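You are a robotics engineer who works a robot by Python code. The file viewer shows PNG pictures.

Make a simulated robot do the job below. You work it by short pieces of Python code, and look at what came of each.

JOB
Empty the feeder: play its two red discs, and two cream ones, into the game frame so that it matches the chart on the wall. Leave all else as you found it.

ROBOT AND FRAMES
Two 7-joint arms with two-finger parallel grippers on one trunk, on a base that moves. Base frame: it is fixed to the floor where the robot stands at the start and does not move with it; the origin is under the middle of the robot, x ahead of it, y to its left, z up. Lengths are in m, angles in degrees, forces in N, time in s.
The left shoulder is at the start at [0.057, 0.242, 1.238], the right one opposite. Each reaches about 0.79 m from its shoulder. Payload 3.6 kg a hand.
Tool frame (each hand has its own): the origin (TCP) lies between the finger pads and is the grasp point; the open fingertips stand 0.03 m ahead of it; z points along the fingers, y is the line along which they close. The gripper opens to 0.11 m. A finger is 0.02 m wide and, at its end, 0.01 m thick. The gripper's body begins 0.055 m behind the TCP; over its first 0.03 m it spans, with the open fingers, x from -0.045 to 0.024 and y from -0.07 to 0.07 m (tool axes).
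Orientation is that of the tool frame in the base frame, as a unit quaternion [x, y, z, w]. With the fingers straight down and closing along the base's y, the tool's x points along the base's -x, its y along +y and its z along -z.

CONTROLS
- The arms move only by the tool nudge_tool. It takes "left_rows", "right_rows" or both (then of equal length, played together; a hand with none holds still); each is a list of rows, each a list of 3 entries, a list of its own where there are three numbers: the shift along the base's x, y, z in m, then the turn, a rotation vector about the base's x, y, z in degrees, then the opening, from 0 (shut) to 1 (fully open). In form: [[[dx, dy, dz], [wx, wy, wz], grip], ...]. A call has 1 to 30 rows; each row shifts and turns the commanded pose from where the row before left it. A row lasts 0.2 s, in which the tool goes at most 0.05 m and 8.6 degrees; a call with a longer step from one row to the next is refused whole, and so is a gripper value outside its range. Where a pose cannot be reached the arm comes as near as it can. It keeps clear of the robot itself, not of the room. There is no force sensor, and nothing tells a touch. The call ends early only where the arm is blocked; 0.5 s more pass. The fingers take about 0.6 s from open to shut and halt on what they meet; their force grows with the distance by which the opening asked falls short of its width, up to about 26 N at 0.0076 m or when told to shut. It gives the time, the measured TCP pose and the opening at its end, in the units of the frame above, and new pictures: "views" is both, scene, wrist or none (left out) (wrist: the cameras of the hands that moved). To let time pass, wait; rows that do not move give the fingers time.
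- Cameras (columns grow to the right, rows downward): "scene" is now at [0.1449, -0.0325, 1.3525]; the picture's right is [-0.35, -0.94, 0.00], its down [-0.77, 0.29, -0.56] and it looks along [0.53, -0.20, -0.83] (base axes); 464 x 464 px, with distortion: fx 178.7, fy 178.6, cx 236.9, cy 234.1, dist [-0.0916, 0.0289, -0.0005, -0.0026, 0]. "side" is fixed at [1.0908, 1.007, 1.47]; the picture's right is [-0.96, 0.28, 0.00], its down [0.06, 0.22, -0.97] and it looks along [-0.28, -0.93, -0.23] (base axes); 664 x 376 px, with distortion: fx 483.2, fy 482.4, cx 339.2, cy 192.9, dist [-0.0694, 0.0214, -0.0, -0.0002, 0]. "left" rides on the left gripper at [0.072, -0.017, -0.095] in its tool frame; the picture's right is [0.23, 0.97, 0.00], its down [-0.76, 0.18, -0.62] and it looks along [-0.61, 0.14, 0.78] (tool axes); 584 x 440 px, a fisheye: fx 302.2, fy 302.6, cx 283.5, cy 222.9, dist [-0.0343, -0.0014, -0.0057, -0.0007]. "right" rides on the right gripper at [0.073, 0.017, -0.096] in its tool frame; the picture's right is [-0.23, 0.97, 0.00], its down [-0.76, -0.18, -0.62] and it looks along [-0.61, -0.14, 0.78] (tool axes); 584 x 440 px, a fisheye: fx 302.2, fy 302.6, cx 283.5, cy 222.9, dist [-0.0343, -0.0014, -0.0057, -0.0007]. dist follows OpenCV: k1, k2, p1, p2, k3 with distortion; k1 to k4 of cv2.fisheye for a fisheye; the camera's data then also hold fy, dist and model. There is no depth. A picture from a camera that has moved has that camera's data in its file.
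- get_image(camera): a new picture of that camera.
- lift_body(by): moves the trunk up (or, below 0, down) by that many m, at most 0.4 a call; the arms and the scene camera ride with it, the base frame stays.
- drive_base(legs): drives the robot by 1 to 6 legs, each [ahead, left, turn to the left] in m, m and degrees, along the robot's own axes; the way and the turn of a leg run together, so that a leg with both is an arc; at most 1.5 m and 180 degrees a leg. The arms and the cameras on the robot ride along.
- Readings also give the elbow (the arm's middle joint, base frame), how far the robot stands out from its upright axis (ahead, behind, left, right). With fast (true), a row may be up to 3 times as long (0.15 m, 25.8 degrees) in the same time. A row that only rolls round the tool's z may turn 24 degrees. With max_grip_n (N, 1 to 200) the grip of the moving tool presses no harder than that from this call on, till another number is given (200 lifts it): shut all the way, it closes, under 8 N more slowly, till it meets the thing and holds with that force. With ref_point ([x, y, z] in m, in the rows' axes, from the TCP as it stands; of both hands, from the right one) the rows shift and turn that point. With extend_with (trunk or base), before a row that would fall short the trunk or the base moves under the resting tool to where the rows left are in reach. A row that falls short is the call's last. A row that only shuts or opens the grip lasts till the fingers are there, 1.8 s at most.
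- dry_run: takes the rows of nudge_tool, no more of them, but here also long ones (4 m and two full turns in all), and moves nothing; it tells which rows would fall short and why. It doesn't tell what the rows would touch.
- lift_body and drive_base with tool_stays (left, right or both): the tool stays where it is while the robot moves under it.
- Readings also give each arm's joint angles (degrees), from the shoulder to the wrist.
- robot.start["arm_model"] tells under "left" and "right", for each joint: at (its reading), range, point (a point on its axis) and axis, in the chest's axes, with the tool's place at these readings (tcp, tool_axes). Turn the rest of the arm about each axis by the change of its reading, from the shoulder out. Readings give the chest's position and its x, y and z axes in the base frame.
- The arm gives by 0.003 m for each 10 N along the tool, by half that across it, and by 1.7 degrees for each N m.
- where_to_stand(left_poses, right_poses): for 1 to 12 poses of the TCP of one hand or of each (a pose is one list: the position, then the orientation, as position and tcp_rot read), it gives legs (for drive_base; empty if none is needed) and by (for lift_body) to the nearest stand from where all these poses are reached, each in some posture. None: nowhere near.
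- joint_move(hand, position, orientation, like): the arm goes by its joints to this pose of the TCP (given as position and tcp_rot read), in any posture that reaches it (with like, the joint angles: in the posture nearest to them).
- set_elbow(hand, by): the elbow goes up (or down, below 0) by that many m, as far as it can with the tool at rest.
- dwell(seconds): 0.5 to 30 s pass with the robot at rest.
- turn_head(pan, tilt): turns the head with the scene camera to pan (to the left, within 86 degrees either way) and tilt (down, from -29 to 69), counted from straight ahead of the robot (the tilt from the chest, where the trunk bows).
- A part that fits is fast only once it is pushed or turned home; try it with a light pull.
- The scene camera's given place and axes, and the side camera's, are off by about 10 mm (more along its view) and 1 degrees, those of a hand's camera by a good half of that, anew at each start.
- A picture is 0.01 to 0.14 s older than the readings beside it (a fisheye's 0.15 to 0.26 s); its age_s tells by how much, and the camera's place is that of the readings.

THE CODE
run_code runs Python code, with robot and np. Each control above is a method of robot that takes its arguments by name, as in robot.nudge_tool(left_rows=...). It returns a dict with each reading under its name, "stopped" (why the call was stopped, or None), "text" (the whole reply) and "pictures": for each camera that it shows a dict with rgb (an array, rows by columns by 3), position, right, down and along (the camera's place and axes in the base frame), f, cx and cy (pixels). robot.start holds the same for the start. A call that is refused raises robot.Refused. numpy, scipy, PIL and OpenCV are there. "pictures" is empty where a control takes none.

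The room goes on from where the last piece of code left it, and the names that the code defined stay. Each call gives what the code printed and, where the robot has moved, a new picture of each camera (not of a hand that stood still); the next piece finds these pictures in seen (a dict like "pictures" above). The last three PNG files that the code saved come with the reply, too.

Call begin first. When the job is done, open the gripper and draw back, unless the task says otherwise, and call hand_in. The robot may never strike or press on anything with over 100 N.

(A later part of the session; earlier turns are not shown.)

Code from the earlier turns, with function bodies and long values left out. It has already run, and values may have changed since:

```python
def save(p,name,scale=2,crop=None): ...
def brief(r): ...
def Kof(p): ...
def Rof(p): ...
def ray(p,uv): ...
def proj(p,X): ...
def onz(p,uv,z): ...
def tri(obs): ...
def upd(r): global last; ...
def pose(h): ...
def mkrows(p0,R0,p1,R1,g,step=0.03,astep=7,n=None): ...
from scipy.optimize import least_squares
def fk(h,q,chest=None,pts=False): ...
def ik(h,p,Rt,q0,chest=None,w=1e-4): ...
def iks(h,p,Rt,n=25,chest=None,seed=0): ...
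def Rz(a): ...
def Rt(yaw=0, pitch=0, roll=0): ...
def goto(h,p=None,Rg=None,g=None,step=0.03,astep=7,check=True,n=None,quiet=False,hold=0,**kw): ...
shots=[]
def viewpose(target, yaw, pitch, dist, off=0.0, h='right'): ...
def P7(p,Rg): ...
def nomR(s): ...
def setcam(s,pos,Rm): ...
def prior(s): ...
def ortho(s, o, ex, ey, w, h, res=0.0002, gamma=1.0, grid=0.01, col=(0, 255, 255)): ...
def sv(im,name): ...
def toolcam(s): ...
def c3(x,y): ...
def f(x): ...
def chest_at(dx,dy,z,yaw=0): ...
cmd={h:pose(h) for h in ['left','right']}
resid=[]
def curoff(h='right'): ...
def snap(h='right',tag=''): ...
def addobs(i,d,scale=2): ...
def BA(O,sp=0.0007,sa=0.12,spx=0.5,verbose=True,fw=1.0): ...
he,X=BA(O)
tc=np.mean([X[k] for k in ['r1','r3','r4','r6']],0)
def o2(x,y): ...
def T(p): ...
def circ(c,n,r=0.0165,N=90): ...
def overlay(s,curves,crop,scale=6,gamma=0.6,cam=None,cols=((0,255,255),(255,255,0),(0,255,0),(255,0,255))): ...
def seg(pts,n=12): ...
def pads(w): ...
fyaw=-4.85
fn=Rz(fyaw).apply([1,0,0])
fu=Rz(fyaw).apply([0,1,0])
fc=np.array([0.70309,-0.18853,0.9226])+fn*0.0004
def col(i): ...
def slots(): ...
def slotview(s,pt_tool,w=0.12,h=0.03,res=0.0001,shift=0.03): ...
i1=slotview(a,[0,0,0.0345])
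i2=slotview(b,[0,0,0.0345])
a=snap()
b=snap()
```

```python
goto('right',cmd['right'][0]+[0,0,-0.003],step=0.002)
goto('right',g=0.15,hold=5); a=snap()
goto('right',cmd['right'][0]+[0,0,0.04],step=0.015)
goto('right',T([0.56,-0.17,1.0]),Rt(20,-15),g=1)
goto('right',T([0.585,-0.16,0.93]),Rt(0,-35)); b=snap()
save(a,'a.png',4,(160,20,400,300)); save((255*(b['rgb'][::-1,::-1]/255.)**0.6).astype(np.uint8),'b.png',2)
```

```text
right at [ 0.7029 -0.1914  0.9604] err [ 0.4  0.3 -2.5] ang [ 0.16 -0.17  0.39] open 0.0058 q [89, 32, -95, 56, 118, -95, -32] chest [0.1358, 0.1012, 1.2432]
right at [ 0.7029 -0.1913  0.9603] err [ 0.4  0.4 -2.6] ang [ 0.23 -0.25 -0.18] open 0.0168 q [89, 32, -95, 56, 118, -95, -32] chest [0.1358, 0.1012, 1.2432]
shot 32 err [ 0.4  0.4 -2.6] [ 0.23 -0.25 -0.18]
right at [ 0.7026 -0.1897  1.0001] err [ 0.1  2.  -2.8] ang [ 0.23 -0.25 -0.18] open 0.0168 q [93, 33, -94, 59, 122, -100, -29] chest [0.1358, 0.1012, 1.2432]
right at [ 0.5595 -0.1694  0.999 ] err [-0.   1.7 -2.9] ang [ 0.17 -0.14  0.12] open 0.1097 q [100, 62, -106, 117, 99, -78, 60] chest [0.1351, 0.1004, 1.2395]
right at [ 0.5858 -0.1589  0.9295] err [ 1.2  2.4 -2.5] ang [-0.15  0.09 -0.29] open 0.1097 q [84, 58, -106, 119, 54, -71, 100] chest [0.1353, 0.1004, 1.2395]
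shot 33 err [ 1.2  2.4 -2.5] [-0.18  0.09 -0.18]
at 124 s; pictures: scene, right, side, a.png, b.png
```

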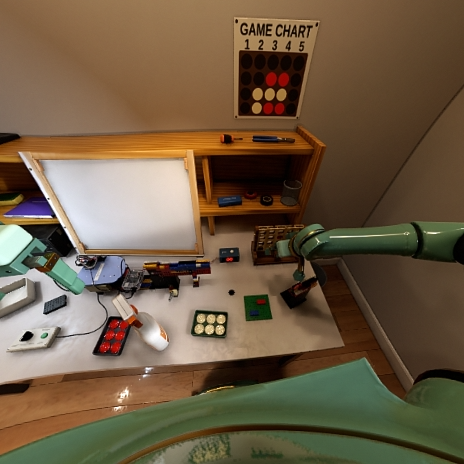

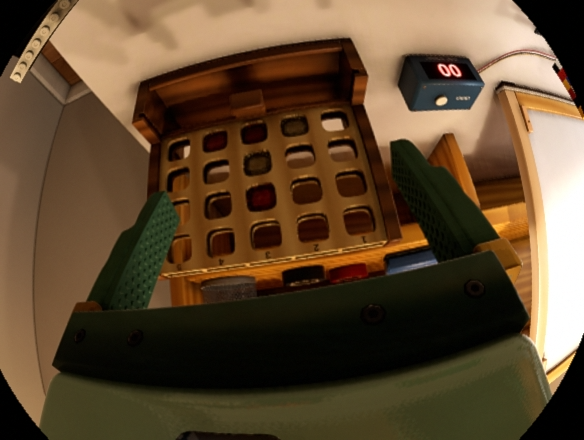

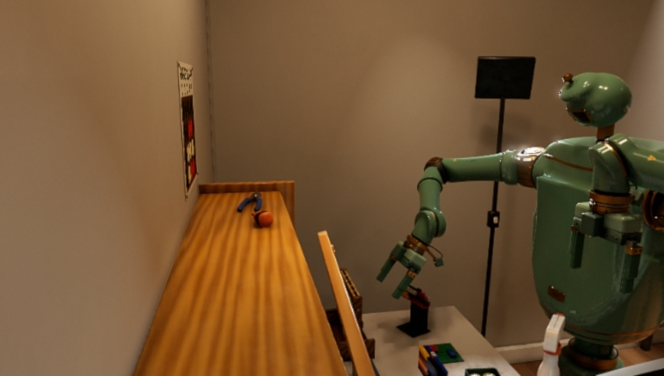

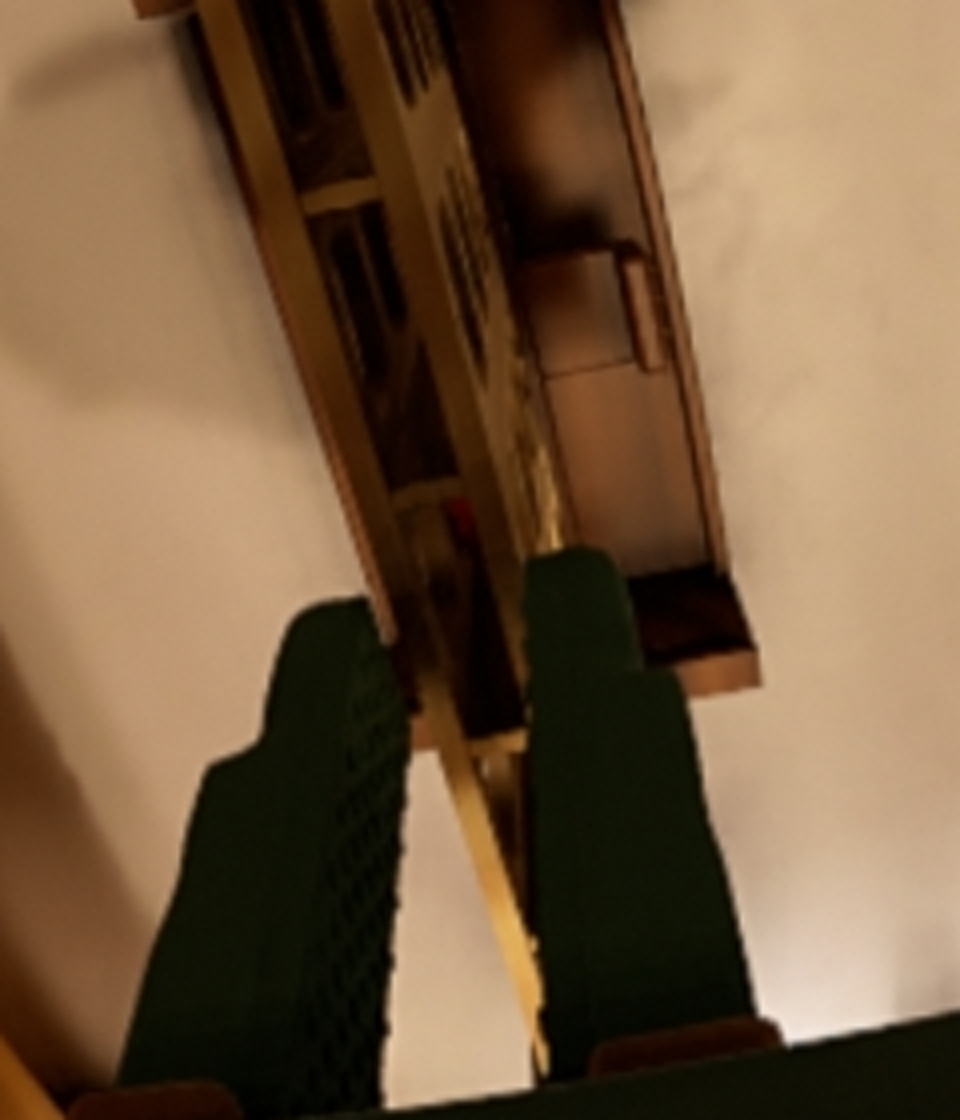

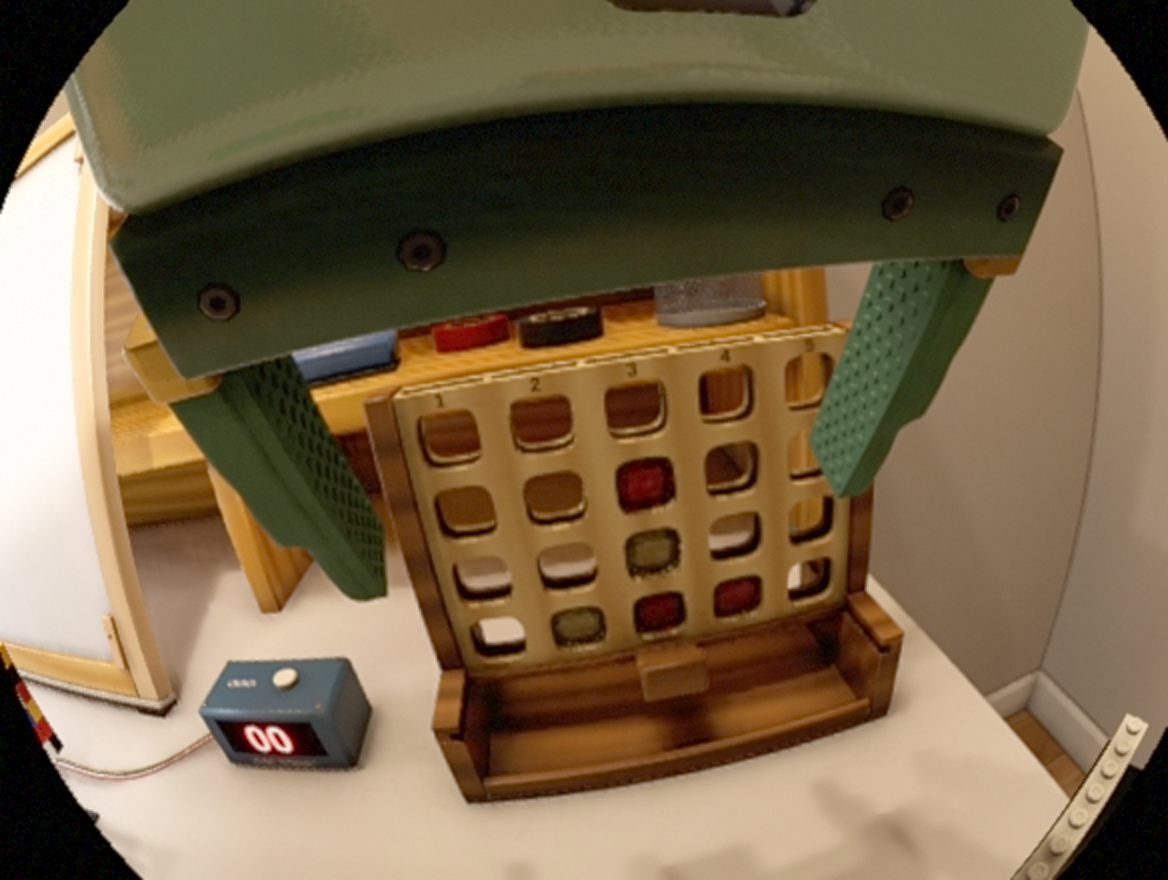

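```python
from scipy.optimize import differential_evolution
RD=16.4
def rectd(p,c,ang,hl,hw,rr=0):
    d=np.array(p)-c; a=abs(d@[np.cos(ang),np.sin(ang)])-(hl-rr); b=abs(d@[-np.sin(ang),np.cos(ang)])-(hw-rr)
    return np.hypot(max(a,0),max(b,0))+min(max(a,b),0)-rr
def clear(x,others,HU,HV,det=False):
    c=x[:2];ang=x[2];lat=x[3];gap=x[4]
    e=np.array([np.cos(ang),np.sin(ang)]);l=np.array([-e[1],e[0]]);out=[gap]
    for sg in (-1,1):
        f=c+sg*e*(RD+gap+5)+l*lat
        cs=np.array([f+a*5*e+b*10*l for a in(-1,1) for b in(-1,1)])
        out.append(min(HU-abs(cs[:,0]).max(),HV-abs(cs[:,1]).max()))
        out+= [rectd(o,f,ang,5,10)-RD for o in others]
    pen=sum(max(0,2*RD-np.linalg.norm(c-o)) for o in others)
    return np.round(out,1) if det else min(out)-3*pen
for HU,HV in [(55,37.5),(56.5,39)]:
    a,b=HU-RD,HV-RD
    others=np.array([[-a,b],[a-2*RD,b],[a-2*RD,-b]])
    for latmax in (0.01,4):
        s=differential_evolution(lambda x:-clear(x,others,HU,HV),[(-40,-15),(-22,0),(0,1.57),(-latmax,latmax),(0,4)],seed=0,tol=1e-4,maxiter=150)
        print(HU,HV,latmax,s.x[:2].round(1),np.degrees(s.x[2]).round(),s.x[3:].round(1),-s.fun,clear(s.x,others,HU,HV,True))
```

```text
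55 37.5 0.01 [-26.8 -10.2] 43.0 [-0.   1.2] 1.190829802732103 [ 1.2  1.2 20.4 46.4 23.2 21.6  5.2  1.2  3.8]
55 37.5 4 [-25.8 -11.3] 43.0 [1.5 1.2] 1.19084070170078 [ 1.2  1.2 20.4 46.4 23.2 21.6  5.1  1.2  3.9]
56.5 39 0.01 [-26.6 -10.1] 43.0 [0.  2.2] 2.1515710467275375 [ 2.2  2.2 22.2 49.3 25.  22.3  7.5  2.2  6. ]
56.5 39 4 [-25.9 -10.9] 43.0 [1.1 2.2] 2.1515557936767506 [ 2.2  2.2 22.2 49.3 25.  22.3  7.5  2.2  6. ]
at 124 s; pictures: none, as the robot has not moved
```

```python
from scipy.ndimage import map_coordinates, gaussian_filter1d
def samp(s,Pw,ch=None):
    uv=proj(s,Pw.reshape(-1,3)); im=s['rgb'].astype(float)
    g=im[...,0] if ch is None else ch(im)
    return map_coordinates(g,[uv[:,1],uv[:,0]],order=1,mode='nearest').reshape(Pw.shape[:-1])
def fitdisc(s,c,z,th=0.005,iters=4,rng=0.004,freeR=False,Rr=0.0164):
    c=np.array(c[:2],float); t=np.linspace(0,2*np.pi,72,endpoint=False); e=np.c_[np.cos(t),np.sin(t)]
    for it in range(iters):
        cam=s['position']; d=(cam[:2]-c)*th/(cam[2]-z+th)
        sup=np.maximum(0,e@d); w=rng if it<2 else 0.002
        rr=np.arange(-w,w+1e-9,0.0001)
        rad=Rr+sup[:,None]+rr[None]
        Pw=np.dstack([c[0]+rad*e[:,:1],c[1]+rad*e[:,1:],np.full(rad.shape,z)])
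        v=samp(s,Pw); g=-gaussian_filter1d(v,3,axis=1,order=1,mode='nearest')
        k=g.argmax(1); wt=np.clip(g.max(1),0,None); wt=np.minimum(wt/np.percentile(wt,60),1); m=rr[k]
        f=least_squares(lambda x:wt*(e@x[:2]+(x[2] if freeR else 0)-m)*1000,[0,0,0],loss='cauchy',f_scale=0.4,x_scale=1e-3)
        c=c+f.x[:2]; Rr+=f.x[2]
    return np.r_[c,z],Rr,(abs(f.fun)<0.5).mean()
ZR=0.7592
def trayaxes(tr): 
    a=np.radians(tr[2]); u=np.array([np.cos(a),np.sin(a),0]); return np.array([tr[0],tr[1],0.]),u,np.array([u[1],-u[0],0])
def rect(tr,hu,hv,z):
    o,u,v=trayaxes(tr); return seg([o+u*hu*a+v*hv*b+[0,0,z] for a,b in ((1,1),(1,-1),(-1,-1),(-1,1),(1,1))])
def fittray(s,tr,iters=3,HU=0.0585,HV=0.0412,rng=0.005):
    tr=np.array(tr,float)
    for it in range(iters):
        o,u,v=trayaxes(tr); B=[];N=[];Z=[]
        for n,hn,tg,ht in ((u,HU,v,0.032),(-u,HU,v,0.032),(v,HV,u,0.05),(-v,HV,u,0.05)):
            facing=(s['position']-(o+n*hn))@n>0.004
            for a in np.linspace(-ht,ht,21):
                B.append(o+n*(hn-(0.001 if facing else 0))+tg*a+[0,0,0.738 if facing else ZR-0.0005]);N.append(n);Z.append(0.3 if facing else 1)
        B=np.array(B);N=np.array(N);Z=np.array(Z); w=rng if it==0 else 0.0025; rr=np.arange(-w,w+1e-9,0.0001)
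        vv=samp(s,B[:,None]+N[:,None]*rr[None,:,None]); g=gaussian_filter1d(vv,3,axis=1,order=1,mode='nearest')
        m=rr[g.argmax(1)]; wt=np.clip(g.max(1),0,None); wt=np.minimum(wt/np.percentile(wt,60),1)*Z
        J=np.c_[N[:,:2],np.cross(B-o,N)[:,2]]
        f=least_squares(lambda x:wt*(J@x-m)*1000,[0,0,0],loss='cauchy',f_scale=0.4,x_scale=1e-3)
        tr+=[f.x[0],f.x[1],np.degrees(f.x[2])]
    return tr,[np.median((J@f.x-m)[i*21:i*21+21]*1000).round(1) for i in range(4)]
tray=np.array([tc[0],tc[1],76.8]); tray0=tray.copy(); ZD=0.7457
discs={i:X['c%d'%i].copy() for i in range(1,7)}
def uv_(p,tr=None):
    o,u,v=trayaxes(tray if tr is None else tr); return np.array([(p-o)@u,(p-o)@v])*1000
def xy_(uv,z=ZD,tr=None):
    o,u,v=trayaxes(tray if tr is None else tr); return o+u*uv[0]/1000+v*uv[1]/1000+[0,0,z]
def survey(s,update=True,name='a.png',extra=[],rng=0.004):
    global tray
    tr,rs=fittray(s,tray); print('tray',tr.round(4),rs); nd={}
    for i,c in discs.items():
        nd[i],Rr,q=fitdisc(s,c,ZD,rng=rng); print(' ',i,uv_(nd[i],tr).round(1),'q',round(q,2),'R',round(fitdisc(s,nd[i],ZD,freeR=True)[1]*1000,1))
    if update: tray=tr; discs.update(nd)
    cur=[circ(c,[0,0,1],0.0164) for c in nd.values()]+[rect(tr,0.0585,0.0412,ZR),rect(tr,0.0565,0.039,ZR)]+extra
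    uv=proj(s,rect(tr,0.068,0.05,ZR)); cr=(max(0,int(uv[:,0].min())),max(0,int(uv[:,1].min())),min(584,int(uv[:,0].max())),min(440,int(uv[:,1].max())))
    if name: sv(overlay(s,cur,cr,4,cols=[(0,255,255)]*(len(nd)+2)+[(255,0,255)]*20),name)
for i in (21,22,9): survey(shots[i],False,None)
goto('right',T([0.53,-0.05,0.98]),Rt(20,0))
goto('right',T([0.47,0.10,0.88]),Rt(32,10))
OBS=([0.475,0.14,0.82],Rt(32,15))
goto('right',T(OBS[0]),OBS[1],g=0); a=snap(); survey(a)
```

```text
tray [ 0.445   0.1258 76.8783] [np.float64(-0.1), np.float64(-1.1), np.float64(-0.0), np.float64(-1.4)]
  1 [-37.1 -17.2] q 0.54 R 15.5
  2 [ -1.  -18.2] q 0.62 R 15.8
  3 [ 35.1 -19.5] q 0.6 R 15.8
  4 [-36.7  19.2] q 0.64 R 15.3
  5 [-0.7 18. ] q 0.58 R 15.5
  6 [35.3 17. ] q 0.64 R 15.7
tray [ 0.443   0.125  77.1695] [np.float64(-1.2), np.float64(-0.0), np.float64(-1.7), np.float64(-0.1)]
  1 [-35.9 -15.7] q 0.44 R 15.6
  2 [  0.7 -17.1] q 0.74 R 16.0
  3 [ 36.6 -18.1] q 0.61 R 15.9
  4 [-35.9  21.6] q 0.57 R 15.7
  5 [ 1.1 20.5] q 0.57 R 15.8
  6 [36.5 18.3] q 0.57 R 15.7
tray [ 0.4433  0.1257 76.9791] [np.float64(0.1), np.float64(0.1), np.float64(-1.5), np.float64(-0.1)]
  1 [-35.  -16.5] q 0.69 R 15.6
  2 [  1.  -17.6] q 0.53 R 15.5
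  3 [ 36.9 -18.7] q 0.58 R 15.4
  4 [-34.8  19.8] q 0.62 R 15.7
  5 [ 1.  18.7] q 0.5 R 15.5
  6 [37.4 17.7] q 0.58 R 15.4
right at [ 0.5324 -0.0488  0.981 ] err [ 3.1  2.7 -1.2] ang [ 0.04 -0.23 -0.08] open 0.1097 q [99, 37, -107, 110, 114, -90, 79] chest [0.1349, 0.1008, 1.2407]
right at [0.4685 0.1015 0.8807] err [-0.6  3.1 -1.5] ang [-0.12 -0.01 -0.07] open 0.1097 q [86, 6, -110, 91, 114, -89, 80] chest [0.1349, 0.101, 1.2407]
right at [0.4747 0.1417 0.82  ] err [ 0.5  3.3 -2.2] ang [-0.21  0.24 -0.13] open 0.0856 q [76, -6, -111, 68, 117, -91, 71] chest [0.1349, 0.1011, 1.2407]
shot 34 err [ 0.5  3.6 -2.3] [-0.26 -0.01 -0.11]
tray [ 0.4426  0.1252 77.2424] [np.float64(-1.0), np.float64(-0.1), np.float64(-1.5), np.float64(-0.0)]
  1 [-37.  -16.2] q 0.57 R 15.7
  2 [  0.3 -17.4] q 0.85 R 16.0
  3 [ 37.  -18.3] q 0.58 R 15.9
  4 [-36.9  21.2] q 0.54 R 15.6
  5 [-0.  20.4] q 0.54 R 15.8
  6 [36.9 19. ] q 0.6 R 15.8
at 131 s; pictures: scene, right, side, a.png
```

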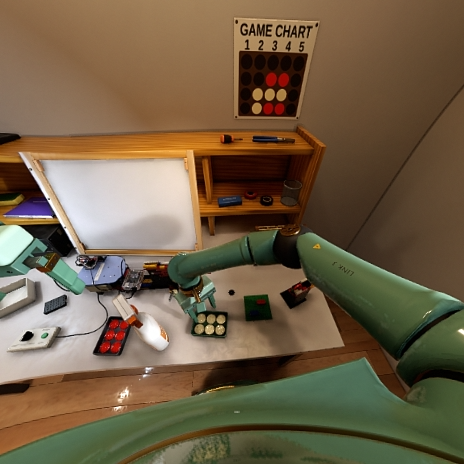

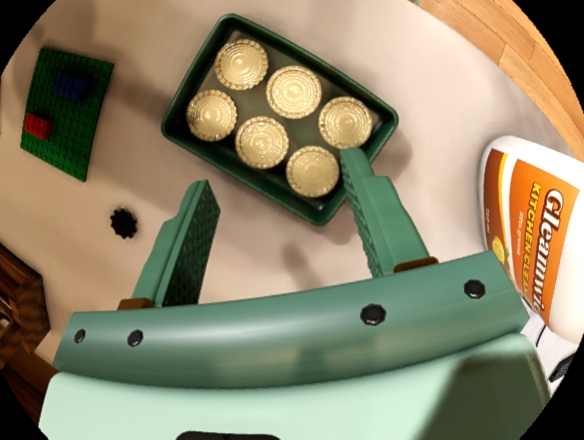

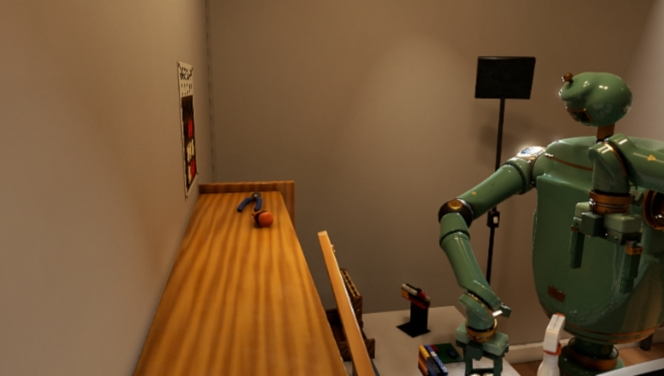

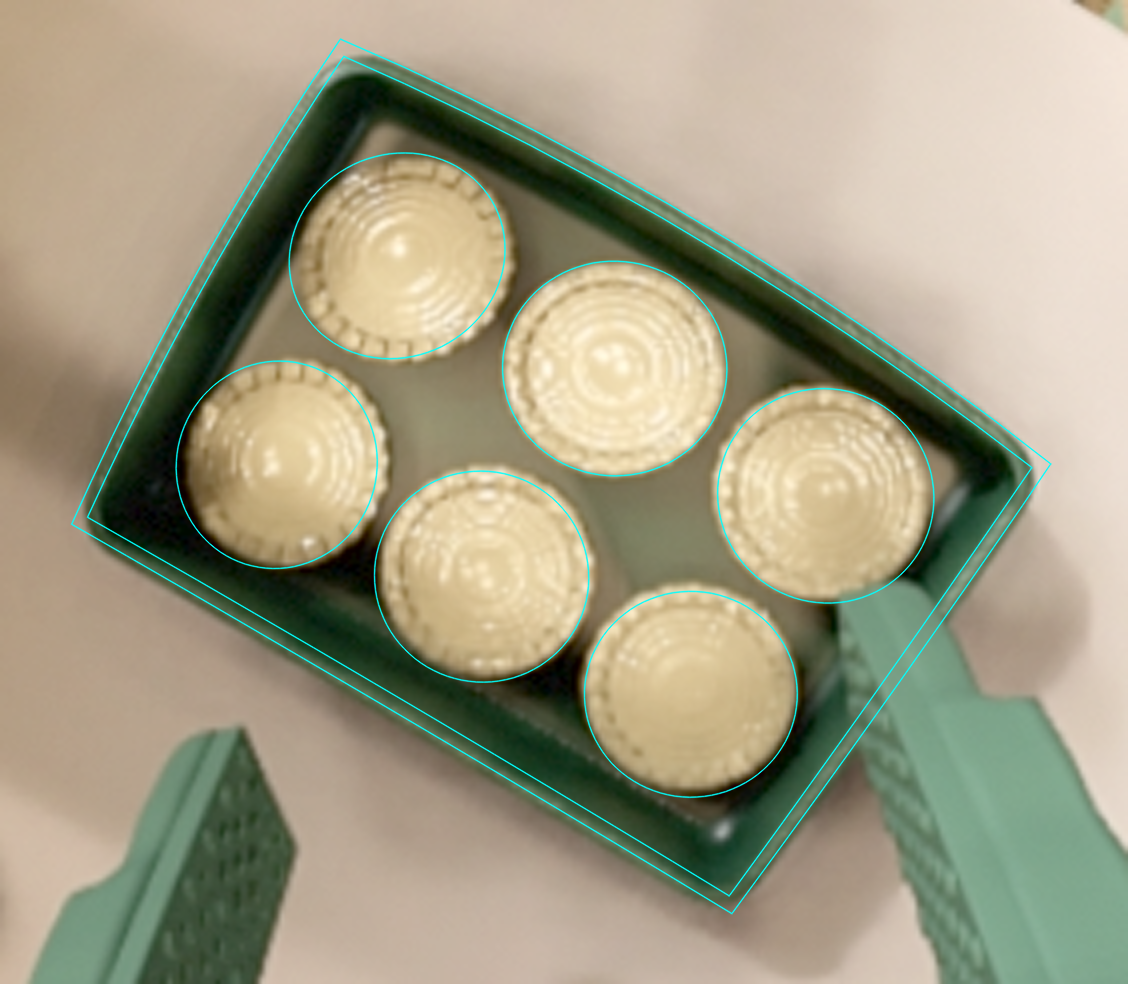

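```python
fitdisc.__defaults__=(0.002,4,0.004,False,0.016)
import inspect
def fittray(s,tr,iters=3,HU=0.0585,HV=0.0412,rng=0.005):
    tr=np.array(tr,float)
    for it in range(iters):
        o,u,v=trayaxes(tr); B=[];N=[];Z=[]
        for n,hn,tg,ht in ((u,HU,v,0.032),(-u,HU,v,0.032),(v,HV,u,0.05),(-v,HV,u,0.05)):
            for a in np.linspace(-ht,ht,21):
                top=o+n*hn+tg*a+[0,0,ZR-0.0005]; bot=o+n*(hn-0.0023)+tg*a+[0,0,0.738]
                cam=s['position']; bt=cam+(bot-cam)*(top[2]-cam[2])/(bot[2]-cam[2]); facing=(bt-top)@n>0
                B.append(bot if facing else top);N.append(n);Z.append(0.4 if facing else 1)
        B=np.array(B);N=np.array(N);Z=np.array(Z); w=rng if it==0 else 0.0025; rr=np.arange(-w,w+1e-9,0.0001)
        vv=samp(s,B[:,None]+N[:,None]*rr[None,:,None]); g=gaussian_filter1d(vv,3,axis=1,order=1,mode='nearest')
        m=rr[g.argmax(1)]; wt=np.clip(g.max(1),0,None); wt=np.minimum(wt/np.percentile(wt,60),1)*Z
        J=np.c_[N[:,:2],np.cross(B-o,N)[:,2]]
        f=least_squares(lambda x:wt*(J@x-m)*1000,[0,0,0],loss='cauchy',f_scale=0.4,x_scale=1e-3)
        tr+=[f.x[0],f.x[1],np.degrees(f.x[2])]
    return tr,[float(np.median((J@f.x-m)[i*21:i*21+21]*1000).round(1)) for i in range(4)]
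goto('right',T([0.45,0.12,0.86]),Rt(80,0),g=0)
resid=[x for x in resid][-3:]
Y1=124
xt=Rt(Y1).apply([1,0,0])
OBS=(np.array([tray[0],tray[1],0.83])-xt*0.022,Rt(Y1))
goto('right',T(OBS[0]),OBS[1]); a=snap(); survey(a)
p=discs[5].copy(); p[2]=ZD+0.03+0.006
goto('right',T(p+[0,0,0.025]),step=0.02,quiet=True); goto('right',T(p),step=0.01); b=snap(); survey(b,False,'b.png')
```

```text
right at [0.4509 0.1207 0.8612] err [ 1.6  2.6 -1.1] ang [0.09 0.07 0.34] open 0.0001 q [80, 8, -108, 98, 96, -87, 42] chest [0.1348, 0.1009, 1.2407]
right at [0.4317 0.1435 0.8283] err [ 2.2  3.3 -3.5] ang [ 0.05  0.1  -0.05] open 0.0001 q [75, 3, -109, 94, 92, -87, 0] chest [0.1349, 0.101, 1.2407]
shot 35 err [ 2.3  3.3 -3.4] [ 0.05  0.1  -0.21]
tray [ 0.4438  0.1272 76.8639] [0.4, 0.7, -0.1, -1.2]
  1 [-36.1 -18. ] q 1.0 R 15.9
  2 [ -0.3 -19.1] q 0.99 R 15.9
  3 [ 35.5 -20.2] q 0.83 R 16.8
  4 [-36.   18.4] q 0.99 R 16.0
  5 [-0.1 17.3] q 1.0 R 15.9
  6 [35.6 16.2] q 0.9 R 16.0
right at [0.4595 0.1219 0.783 ] err [ 0.3  1.6 -1. ] ang [ 0.05  0.1  -0.21] open 0.0001 q [70, 5, -109, 85, 87, -81, -11] chest [0.1349, 0.1009, 1.2407]
shot 36 err [ 0.5  1.6 -0.8] [ 0.05  0.1  -0.21]
tray [ 0.4433  0.1277 76.8401] [0.0, 0.2, -2.0, -0.1]
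  1 [-35.8 -17.7] q 0.86 R 15.9
  2 [ -0.  -18.8] q 0.69 R 15.5
  3 [ 35.6 -19.6] q 0.65 R 13.8
  4 [-35.6  19. ] q 1.0 R 16.0
  5 [ 0.5 17.8] q 0.81 R 16.2
  6 [36.7 16.8] q 0.82 R 17.4
at 140 s; pictures: scene, right, side, a.png, b.png
```

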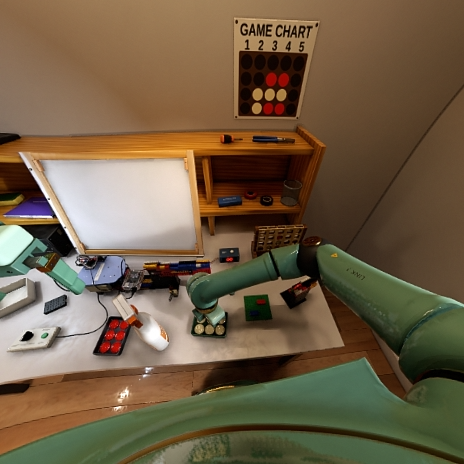

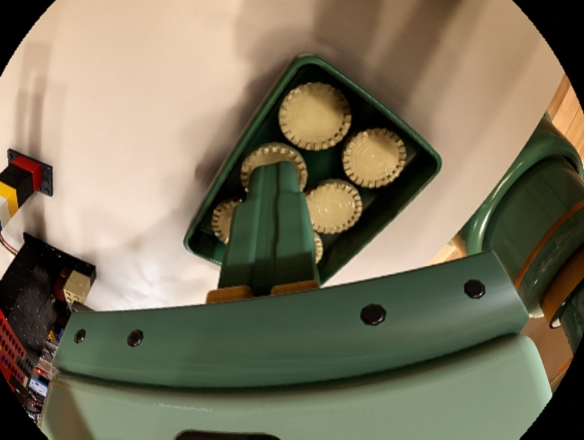

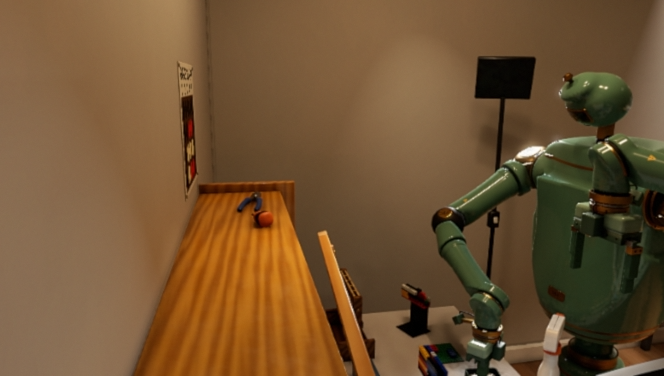

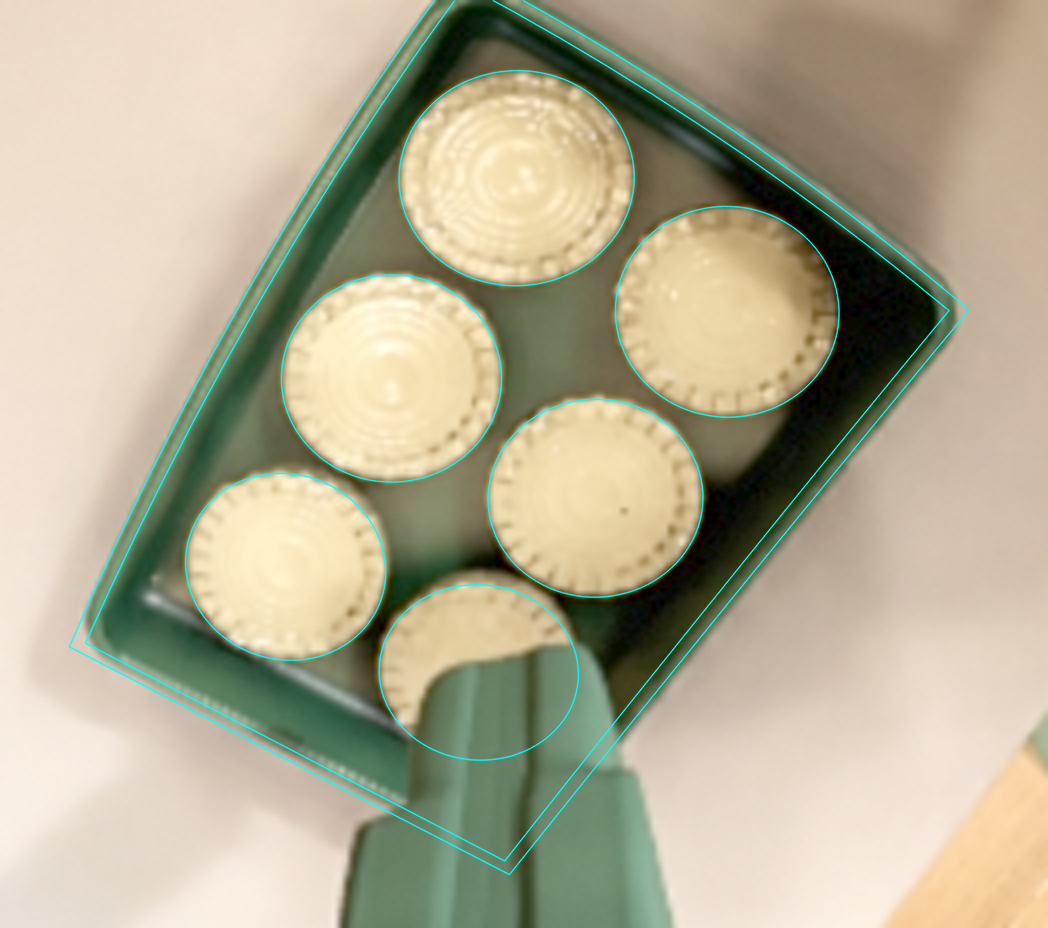

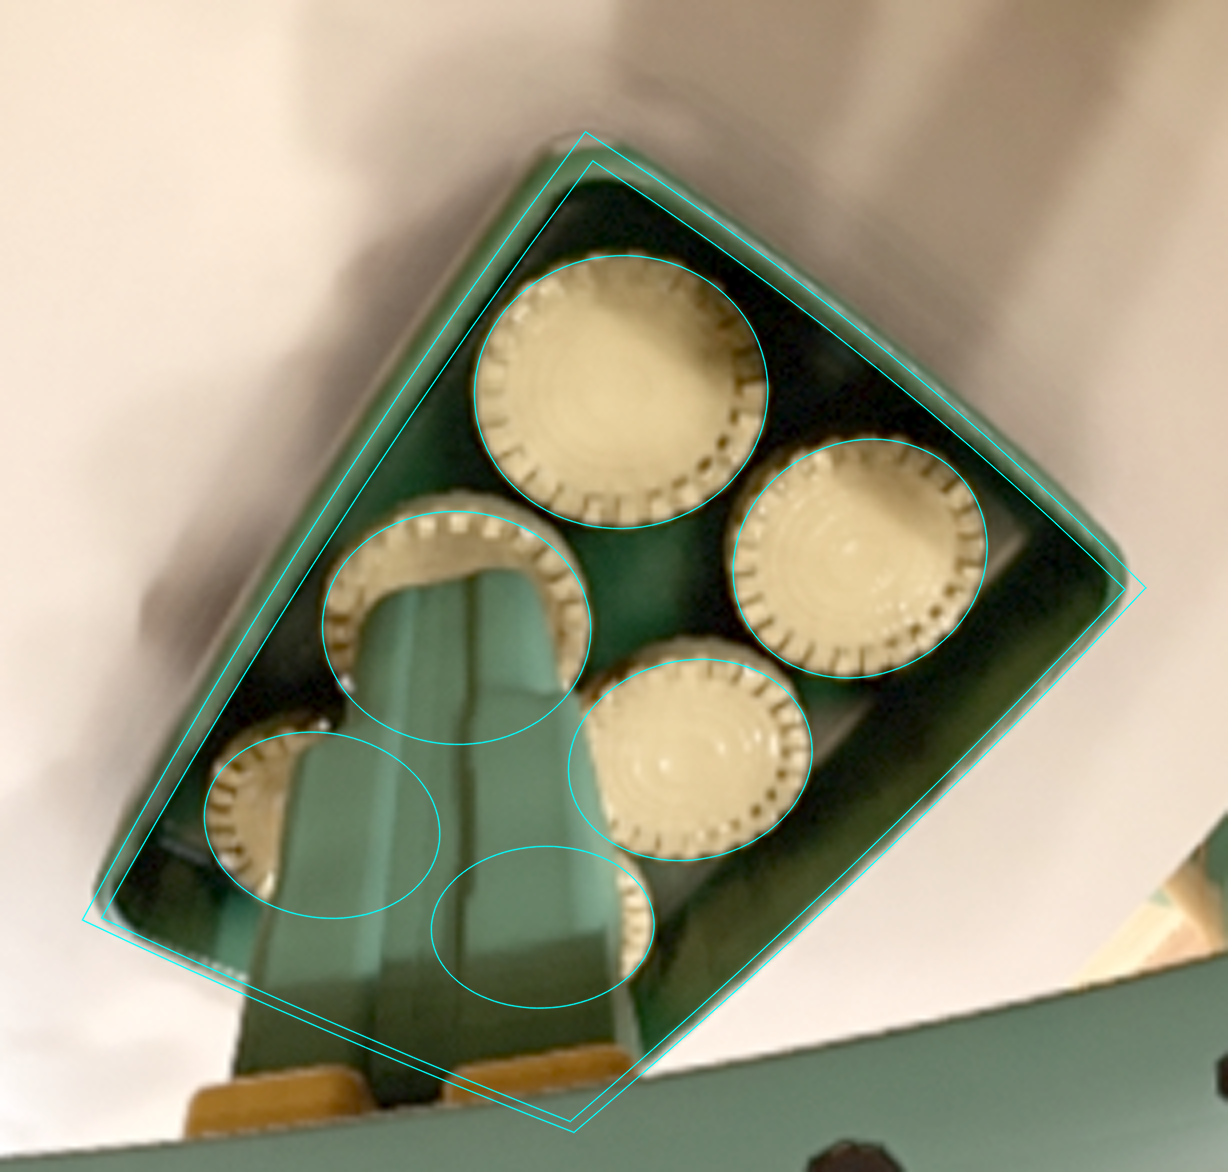

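```python
print(b['bp'], cmd['right'][0], curoff())
def drag(duv,zpress):
    o,u,v=trayaxes(tray); p=cmd['right'][0].copy(); z0=p[2]; p[2]=zpress
    goto('right',p,step=0.002); 
    p=p+u*duv[0]/1000+v*duv[1]/1000
    goto('right',p,step=0.0015)
    p[2]=z0; goto('right',p,step=0.004,quiet=True)
ZP=cmd['right'][0][2]-0.0075
drag((7,2.5),ZP)
goto('right',cmd['right'][0]+[0,0,0.02],quiet=True)
OBS=(np.array([tray[0],tray[1],0.84])-xt*0.028,Rt(Y1))
goto('right',T(OBS[0]),OBS[1]); a=snap(); survey(a,rng=0.007)
```

```text
[0.46017654 0.1224572  0.78241638] [0.45921243 0.12027787 0.78399385] [ 0.00113038  0.00255256 -0.00194385]
right at [0.4597 0.1222 0.7796] err [0.5 1.9 3.1] ang [ 0.1  -0.05 -0.21] open 0.0001 q [69, 5, -109, 84, 86, -81, -12] chest [0.1354, 0.1013, 1.2408]
right at [0.4644 0.1284 0.7802] err [1.2 1.9 3.7] ang [ 0.05  0.1  -0.21] open 0.0001 q [69, 4, -109, 82, 87, -81, -13] chest [0.1355, 0.1013, 1.2407]
right at [0.4313 0.1516 0.838 ] err [ 4.3  3.6 -3.2] ang [-0.   -0.   -0.21] open 0.0001 q [76, 2, -109, 94, 93, -87, 1] chest [0.1366, 0.0997, 1.2393]
shot 37 err [ 4.3  3.8 -3.4] [ 0.05  0.1  -0.21]
tray [ 0.4463  0.1326 76.7866] [0.2, 0.5, -1.9, -0.1]
  1 [-34.2 -16.6] q 1.0 R 16.1
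  2 [  2.  -17.8] q 0.99 R 16.1
  3 [ 38.2 -18.9] q 0.85 R 16.3
  4 [-33.9  20.2] q 0.99 R 16.1
  5 [ 2.2 19. ] q 1.0 R 16.1
  6 [38.3 17.7] q 0.99 R 16.1
at 145 s; pictures: scene, right, side, a.png
```

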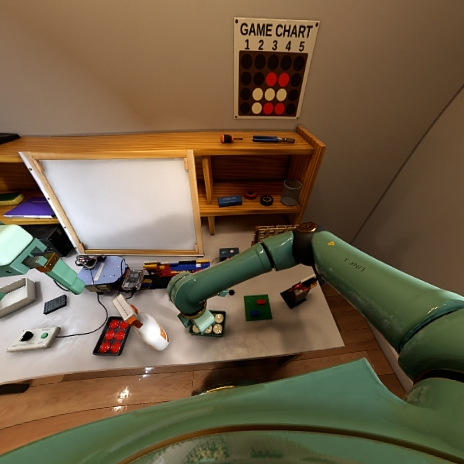

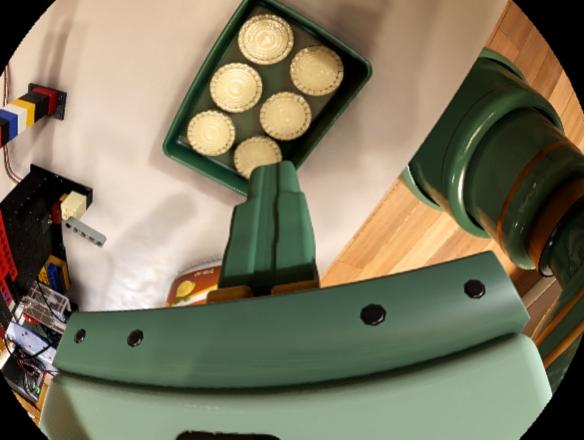

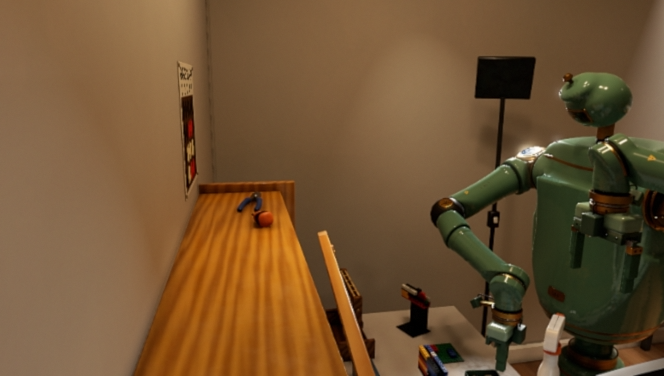

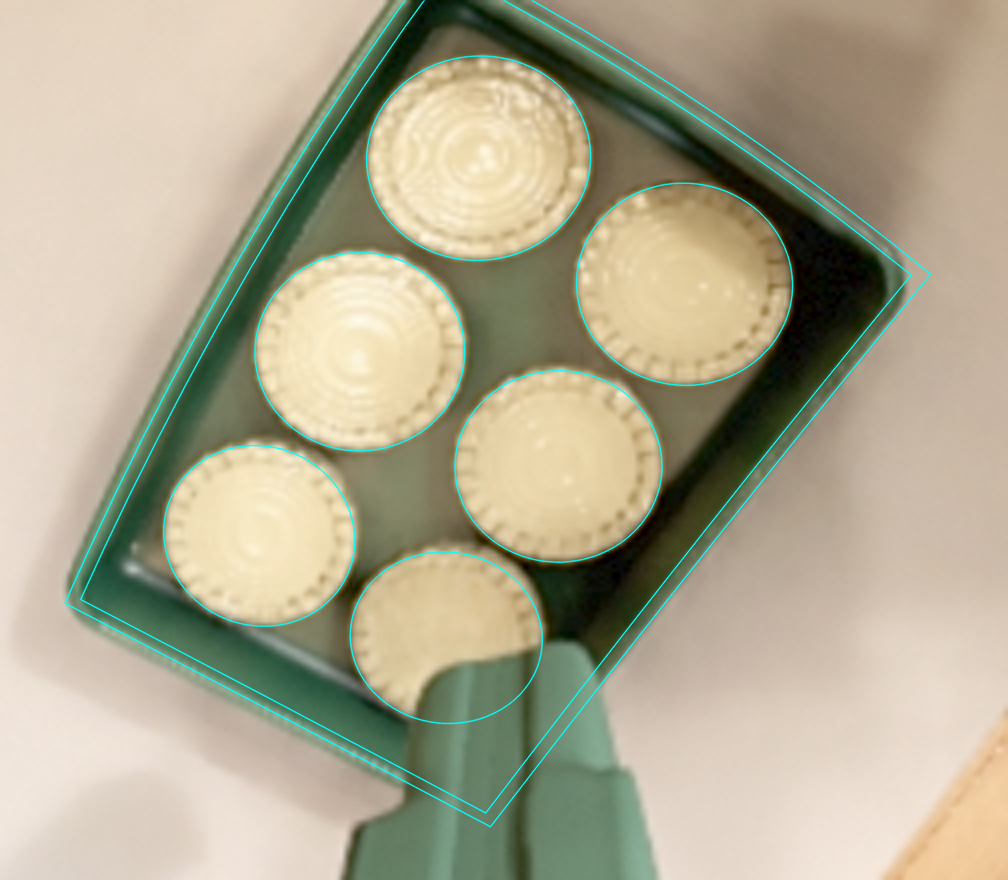

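```python
ZD=0.7455; ZTOP=0.749; ZT=0.740; ZR=0.7597
def fitdisc(s,c,z,th=0.005,iters=4,rng=0.004,freeR=False,Rr=0.0159):
    c=np.array(c[:2],float); t=np.linspace(0,2*np.pi,72,endpoint=False); e=np.c_[np.cos(t),np.sin(t)]
    for it in range(iters):
        cam=s['position']; d=(cam[:2]-c)*th/2/(cam[2]-z)
        sup=abs(e@d); w=rng if it<2 else 0.002
        rr=np.arange(-w,w+1e-9,0.0001); rad=Rr+sup[:,None]+rr[None]
        Pw=np.dstack([c[0]+rad*e[:,:1],c[1]+rad*e[:,1:],np.full(rad.shape,z)])
        v=samp(s,Pw); g=-gaussian_filter1d(v,3,axis=1,order=1,mode='nearest')
        k=g.argmax(1); wt=np.clip(g.max(1),0,None); wt=np.minimum(wt/np.percentile(wt,60),1); m=rr[k]
        f=least_squares(lambda x:wt*(e@x[:2]+(x[2] if freeR else 0)-m)*1000,[0,0,0],loss='cauchy',f_scale=0.4,x_scale=1e-3)
        c=c+f.x[:2]; Rr+=f.x[2]
    return np.r_[c,z],Rr,(abs(f.fun)<0.5).mean()
def fittray(s,tr,iters=3,HU=0.0585,HV=0.0412,rng=0.006):
    tr=np.array(tr,float); im=s['rgb'].astype(float); ch=(im[...,0]-im[...,1])/(im[...,0]+im[...,1]+25)
    for it in range(iters):
        o,u,v=trayaxes(tr); B=[];N=[];Z=[]
        for n,hn,tg,ht in ((u,HU,v,0.032),(-u,HU,v,0.032),(v,HV,u,0.05),(-v,HV,u,0.05)):
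            for a in np.linspace(-ht,ht,21):
                top=o+n*hn+tg*a+[0,0,ZR-0.0005]; bot=o+n*(hn-0.002)+tg*a+[0,0,ZT+0.0005]
                cam=s['position']; bt=cam+(bot-cam)*(top[2]-cam[2])/(bot[2]-cam[2]); facing=(bt-top)@n>0
                B.append(bot if facing else top);N.append(n);Z.append(0.5 if facing else 1)
        B=np.array(B);N=np.array(N);Z=np.array(Z); w=rng if it==0 else 0.0025; rr=np.arange(-w,w+1e-9,0.0001)
        Pw=B[:,None]+N[:,None]*rr[None,:,None]
        vv=samp(s,Pw); cg=samp(s,Pw,lambda _:ch)
        g=gaussian_filter1d(vv,3,axis=1,order=1,mode='nearest'); g2=gaussian_filter1d(cg,6,axis=1,order=1,mode='nearest')
        g=np.clip(g,0,None)*np.clip(g2,0,None)**0.7
        m=rr[g.argmax(1)]; wt=g.max(1); wt=np.minimum(wt/np.percentile(wt,40),1)*Z
        J=np.c_[N[:,:2],np.cross(B-o,N)[:,2]]
        f=least_squares(lambda x:wt*(J@x-m)*1000,[0,0,0],loss='cauchy',f_scale=0.4,x_scale=1e-3)
        tr+=[f.x[0],f.x[1],np.degrees(f.x[2])]
    return tr,[float(np.median((J@f.x-m)[i*21:i*21+21]*1000).round(1)) for i in range(4)]
sav=(tray.copy(),dict(discs))
tray=tray0.copy(); discs={i:X['c%d'%i].copy() for i in range(1,7)}
for i in (21,22,34,35): survey(shots[i],False,None)
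tray,discs=sav
survey(a)
for i,uvs in ((22,[(975,440),(1000,405),(1030,398)]),(23,[(648,505),(700,455),(770,437),(800,450)]),(21,[(945,30),(960,80)])):
    print([onz(shots[i],o2(*u),0.745).round(3).tolist() for u in uvs])
```

```text
tray [ 0.4442  0.1256 76.8684] [-0.2, -0.4, -0.1, -1.5]
  1 [-36.8 -16.2] q 0.72 R 15.5
  2 [ -0.6 -17.6] q 0.88 R 15.8
  3 [ 35.4 -18.9] q 0.9 R 15.8
  4 [-36.1  19.6] q 0.49 R 15.3
  5 [-0.4 18.3] q 0.65 R 15.6
  6 [35.4 17. ] q 0.76 R 15.7
tray [ 0.4432  0.1251 77.1593] [1.4, 0.0, -1.2, -0.2]
  1 [-35.2 -16.2] q 0.79 R 15.6
  2 [  0.6 -17.3] q 1.0 R 16.0
  3 [ 36.3 -18.3] q 0.99 R 15.9
  4 [-35.3  20.3] q 0.96 R 15.7
  5 [ 0.6 19.2] q 0.97 R 15.8
  6 [36.2 18. ] q 0.92 R 15.8
tray [ 0.4429  0.1254 77.281 ] [-0.5, -0.1, -1.1, -0.1]
  1 [-35.9 -16.4] q 0.89 R 15.7
  2 [  0.1 -17.4] q 0.99 R 16.0
  3 [ 35.8 -18.4] q 0.94 R 15.9
  4 [-36.   20.1] q 0.85 R 15.6
  5 [-0.1 19.1] q 0.99 R 15.8
  6 [35.9 18. ] q 1.0 R 15.8
tray [ 0.4432  0.1261 76.6087] [0.1, -0.1, -0.3, -0.4]
  1 [-35.  -17.3] q 0.89 R 15.7
  2 [  0.7 -18.6] q 0.76 R 15.6
  3 [ 36.3 -20.1] q 0.81 R 16.2
  4 [-34.8  18.9] q 0.99 R 15.9
  5 [ 0.9 17.7] q 0.9 R 15.7
  6 [36.3 16.4] q 0.71 R 15.6
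tray [ 0.4473  0.1324 75.9611] [0.3, 0.6, -0.8, -0.5]
  1 [-34.5 -16.9] q 1.0 R 15.9
  2 [  1.4 -18.5] q 0.94 R 15.8
  3 [ 37.4 -20.4] q 0.88 R 15.9
  4 [-33.6  19.7] q 0.99 R 16.1
  5 [ 2.3 18. ] q 1.0 R 15.9
  6 [38.1 16.2] q 0.83 R 15.7
[[0.412, 0.265, 0.745], [0.396, 0.269, 0.745], [0.386, 0.282, 0.745]]
[[0.475, 0.31, 0.745], [0.433, 0.262, 0.745], [0.398, 0.264, 0.745], [0.383, 0.29, 0.745]]
[[0.405, 0.265, 0.745], [0.421, 0.265, 0.745]]
at 145 s; pictures: a.png
```

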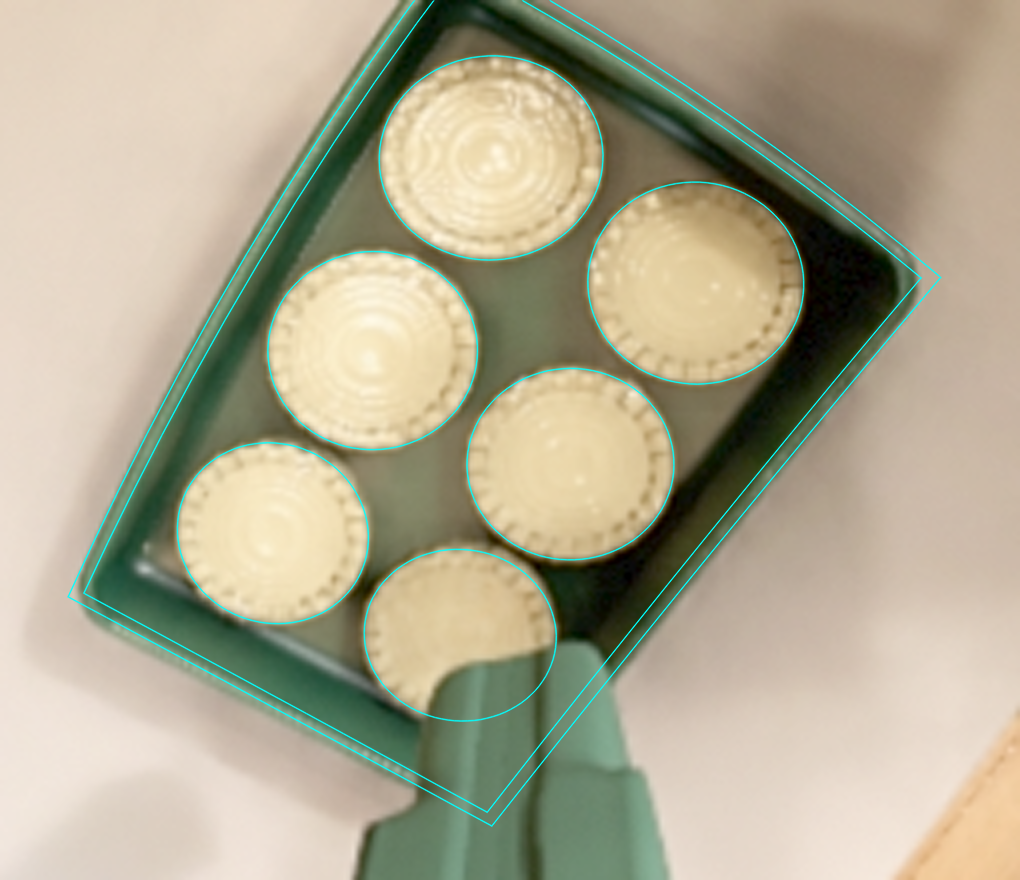

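```python
resid=[x for x in resid if x[1][2]<1.5]
ref={1:(-35.7,-16.5),2:(0.1,-17.6),3:(35.8,-18.8),4:(-35.7,19.7),5:(0.1,18.5),6:(35.8,17.3)}
def tray_from(ref,dd):
    f=least_squares(lambda x:np.concatenate([uv_(dd[i],x)-ref[i] for i in ref]),tray,x_scale=[1e-3,1e-3,1]); return f.x
tray=tray_from(ref,discs); print(tray)
def G(w): return float(np.clip((w-0.0003)/0.11,0,1))
def nearyaw(d,pref):
    # yaw whose closing axis is along +-d
    y=np.degrees(np.arctan2(d[1],d[0]))-90
    return pref+((y-pref+90)%180-90)
def slide_prep(i,duv,pref,lat=0):
    o,u,v=trayaxes(tray); d=u*duv[0]+v*duv[1]; wall=0.0585 if duv[0] else 0.0412
    c=discs[i].copy(); a_in=(c-o)@d+0.005; b_in=wall+0.003; w=b_in-a_in
    p=c+d*(0.005+w/2)+np.cross([0,0,1],d)*lat; p[2]=ZTOP+0.03+0.02
    yaw=nearyaw(d,pref); print('opening',w,'yaw',yaw)
    q=cmd['right'][0].copy(); q[2]=max(q[2],0.805); goto('right',q,quiet=True)
    q=T(p); q[2]=max(q[2],0.805); goto('right',q,Rt(yaw),g=G(w),hold=3,quiet=True)
    p[2]=ZTOP+0.03+0.013; goto('right',T(p),quiet=True,step=0.01); s=snap()
    print('pose error',((s['bp']-p)*1000).round(1),'open',s['open'])
    return dict(p=p,w=w,s=s,d=d)
def fingers(s,dz=0,w=None):
    w=s['open'] if w is None else w
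    return [seg([s['bp']+s['bR'].apply([x,sg*(w/2+y),0.03])+[0,0,dz] for x,y in((0.01,0),(0.01,0.01),(-0.01,0.01),(-0.01,0),(0.01,0))]) for sg in(-1,1)]
def slide_do(k,dist,press=0.0013):
    p=cmd['right'][0]+(k['p']-k['s']['bp']); z0=p[2]; n0=len(resid)
    goto('right',p-[0,0,0.009],step=0.004,quiet=True)
    p[2]-=0.013+press; goto('right',p,step=0.0015)
    w=k['w']-0.003-dist
    goto('right',g=G(w),hold=3); s=snap()
    goto('right',g=G(w+0.0035),hold=2,quiet=True)
    p[2]=z0; goto('right',p,step=0.004,quiet=True); del resid[n0:]
    return s
goto('right',T([0.45,0.12,0.86]),Rt(60),g=0.5)
k=slide_prep(5,(1,0),0); survey(k['s'],False,'a.png',fingers(k['s'],-0.013))
```

```text
[ 0.44695435  0.13429419 76.9739738 ]
right at [0.4486 0.1189 0.8603] err [ 0.3  1.6 -2. ] ang [ 0.11 -0.2  -0.1 ] open 0.055 q [81, 8, -110, 99, 96, -85, 62] chest [0.1367, 0.0997, 1.2393]
opening 0.056316387083118244 yaw -13.02602620273295
shot 38 err [ 0.   2.2 -0.9] [-0.21  0.14  0.28]
pose error [-0.4 -0.   1. ] open 0.0559
tray [ 0.4475  0.1331 76.9998] [-0.2, -0.4, -1.2, -0.1]
  1 [-38.1 -14.7] q 0.58 R 15.2
  2 [ -1.  -16.3] q 0.71 R 15.6
  3 [ 34.8 -17.3] q 1.0 R 15.8
  4 [-36.3  20.5] q 0.58 R 14.8
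  5 [-1.8 21. ] q 0.74 R 15.6
  6 [34.8 19.1] q 0.78 R 15.7
at 152 s; pictures: scene, right, side, a.png
```

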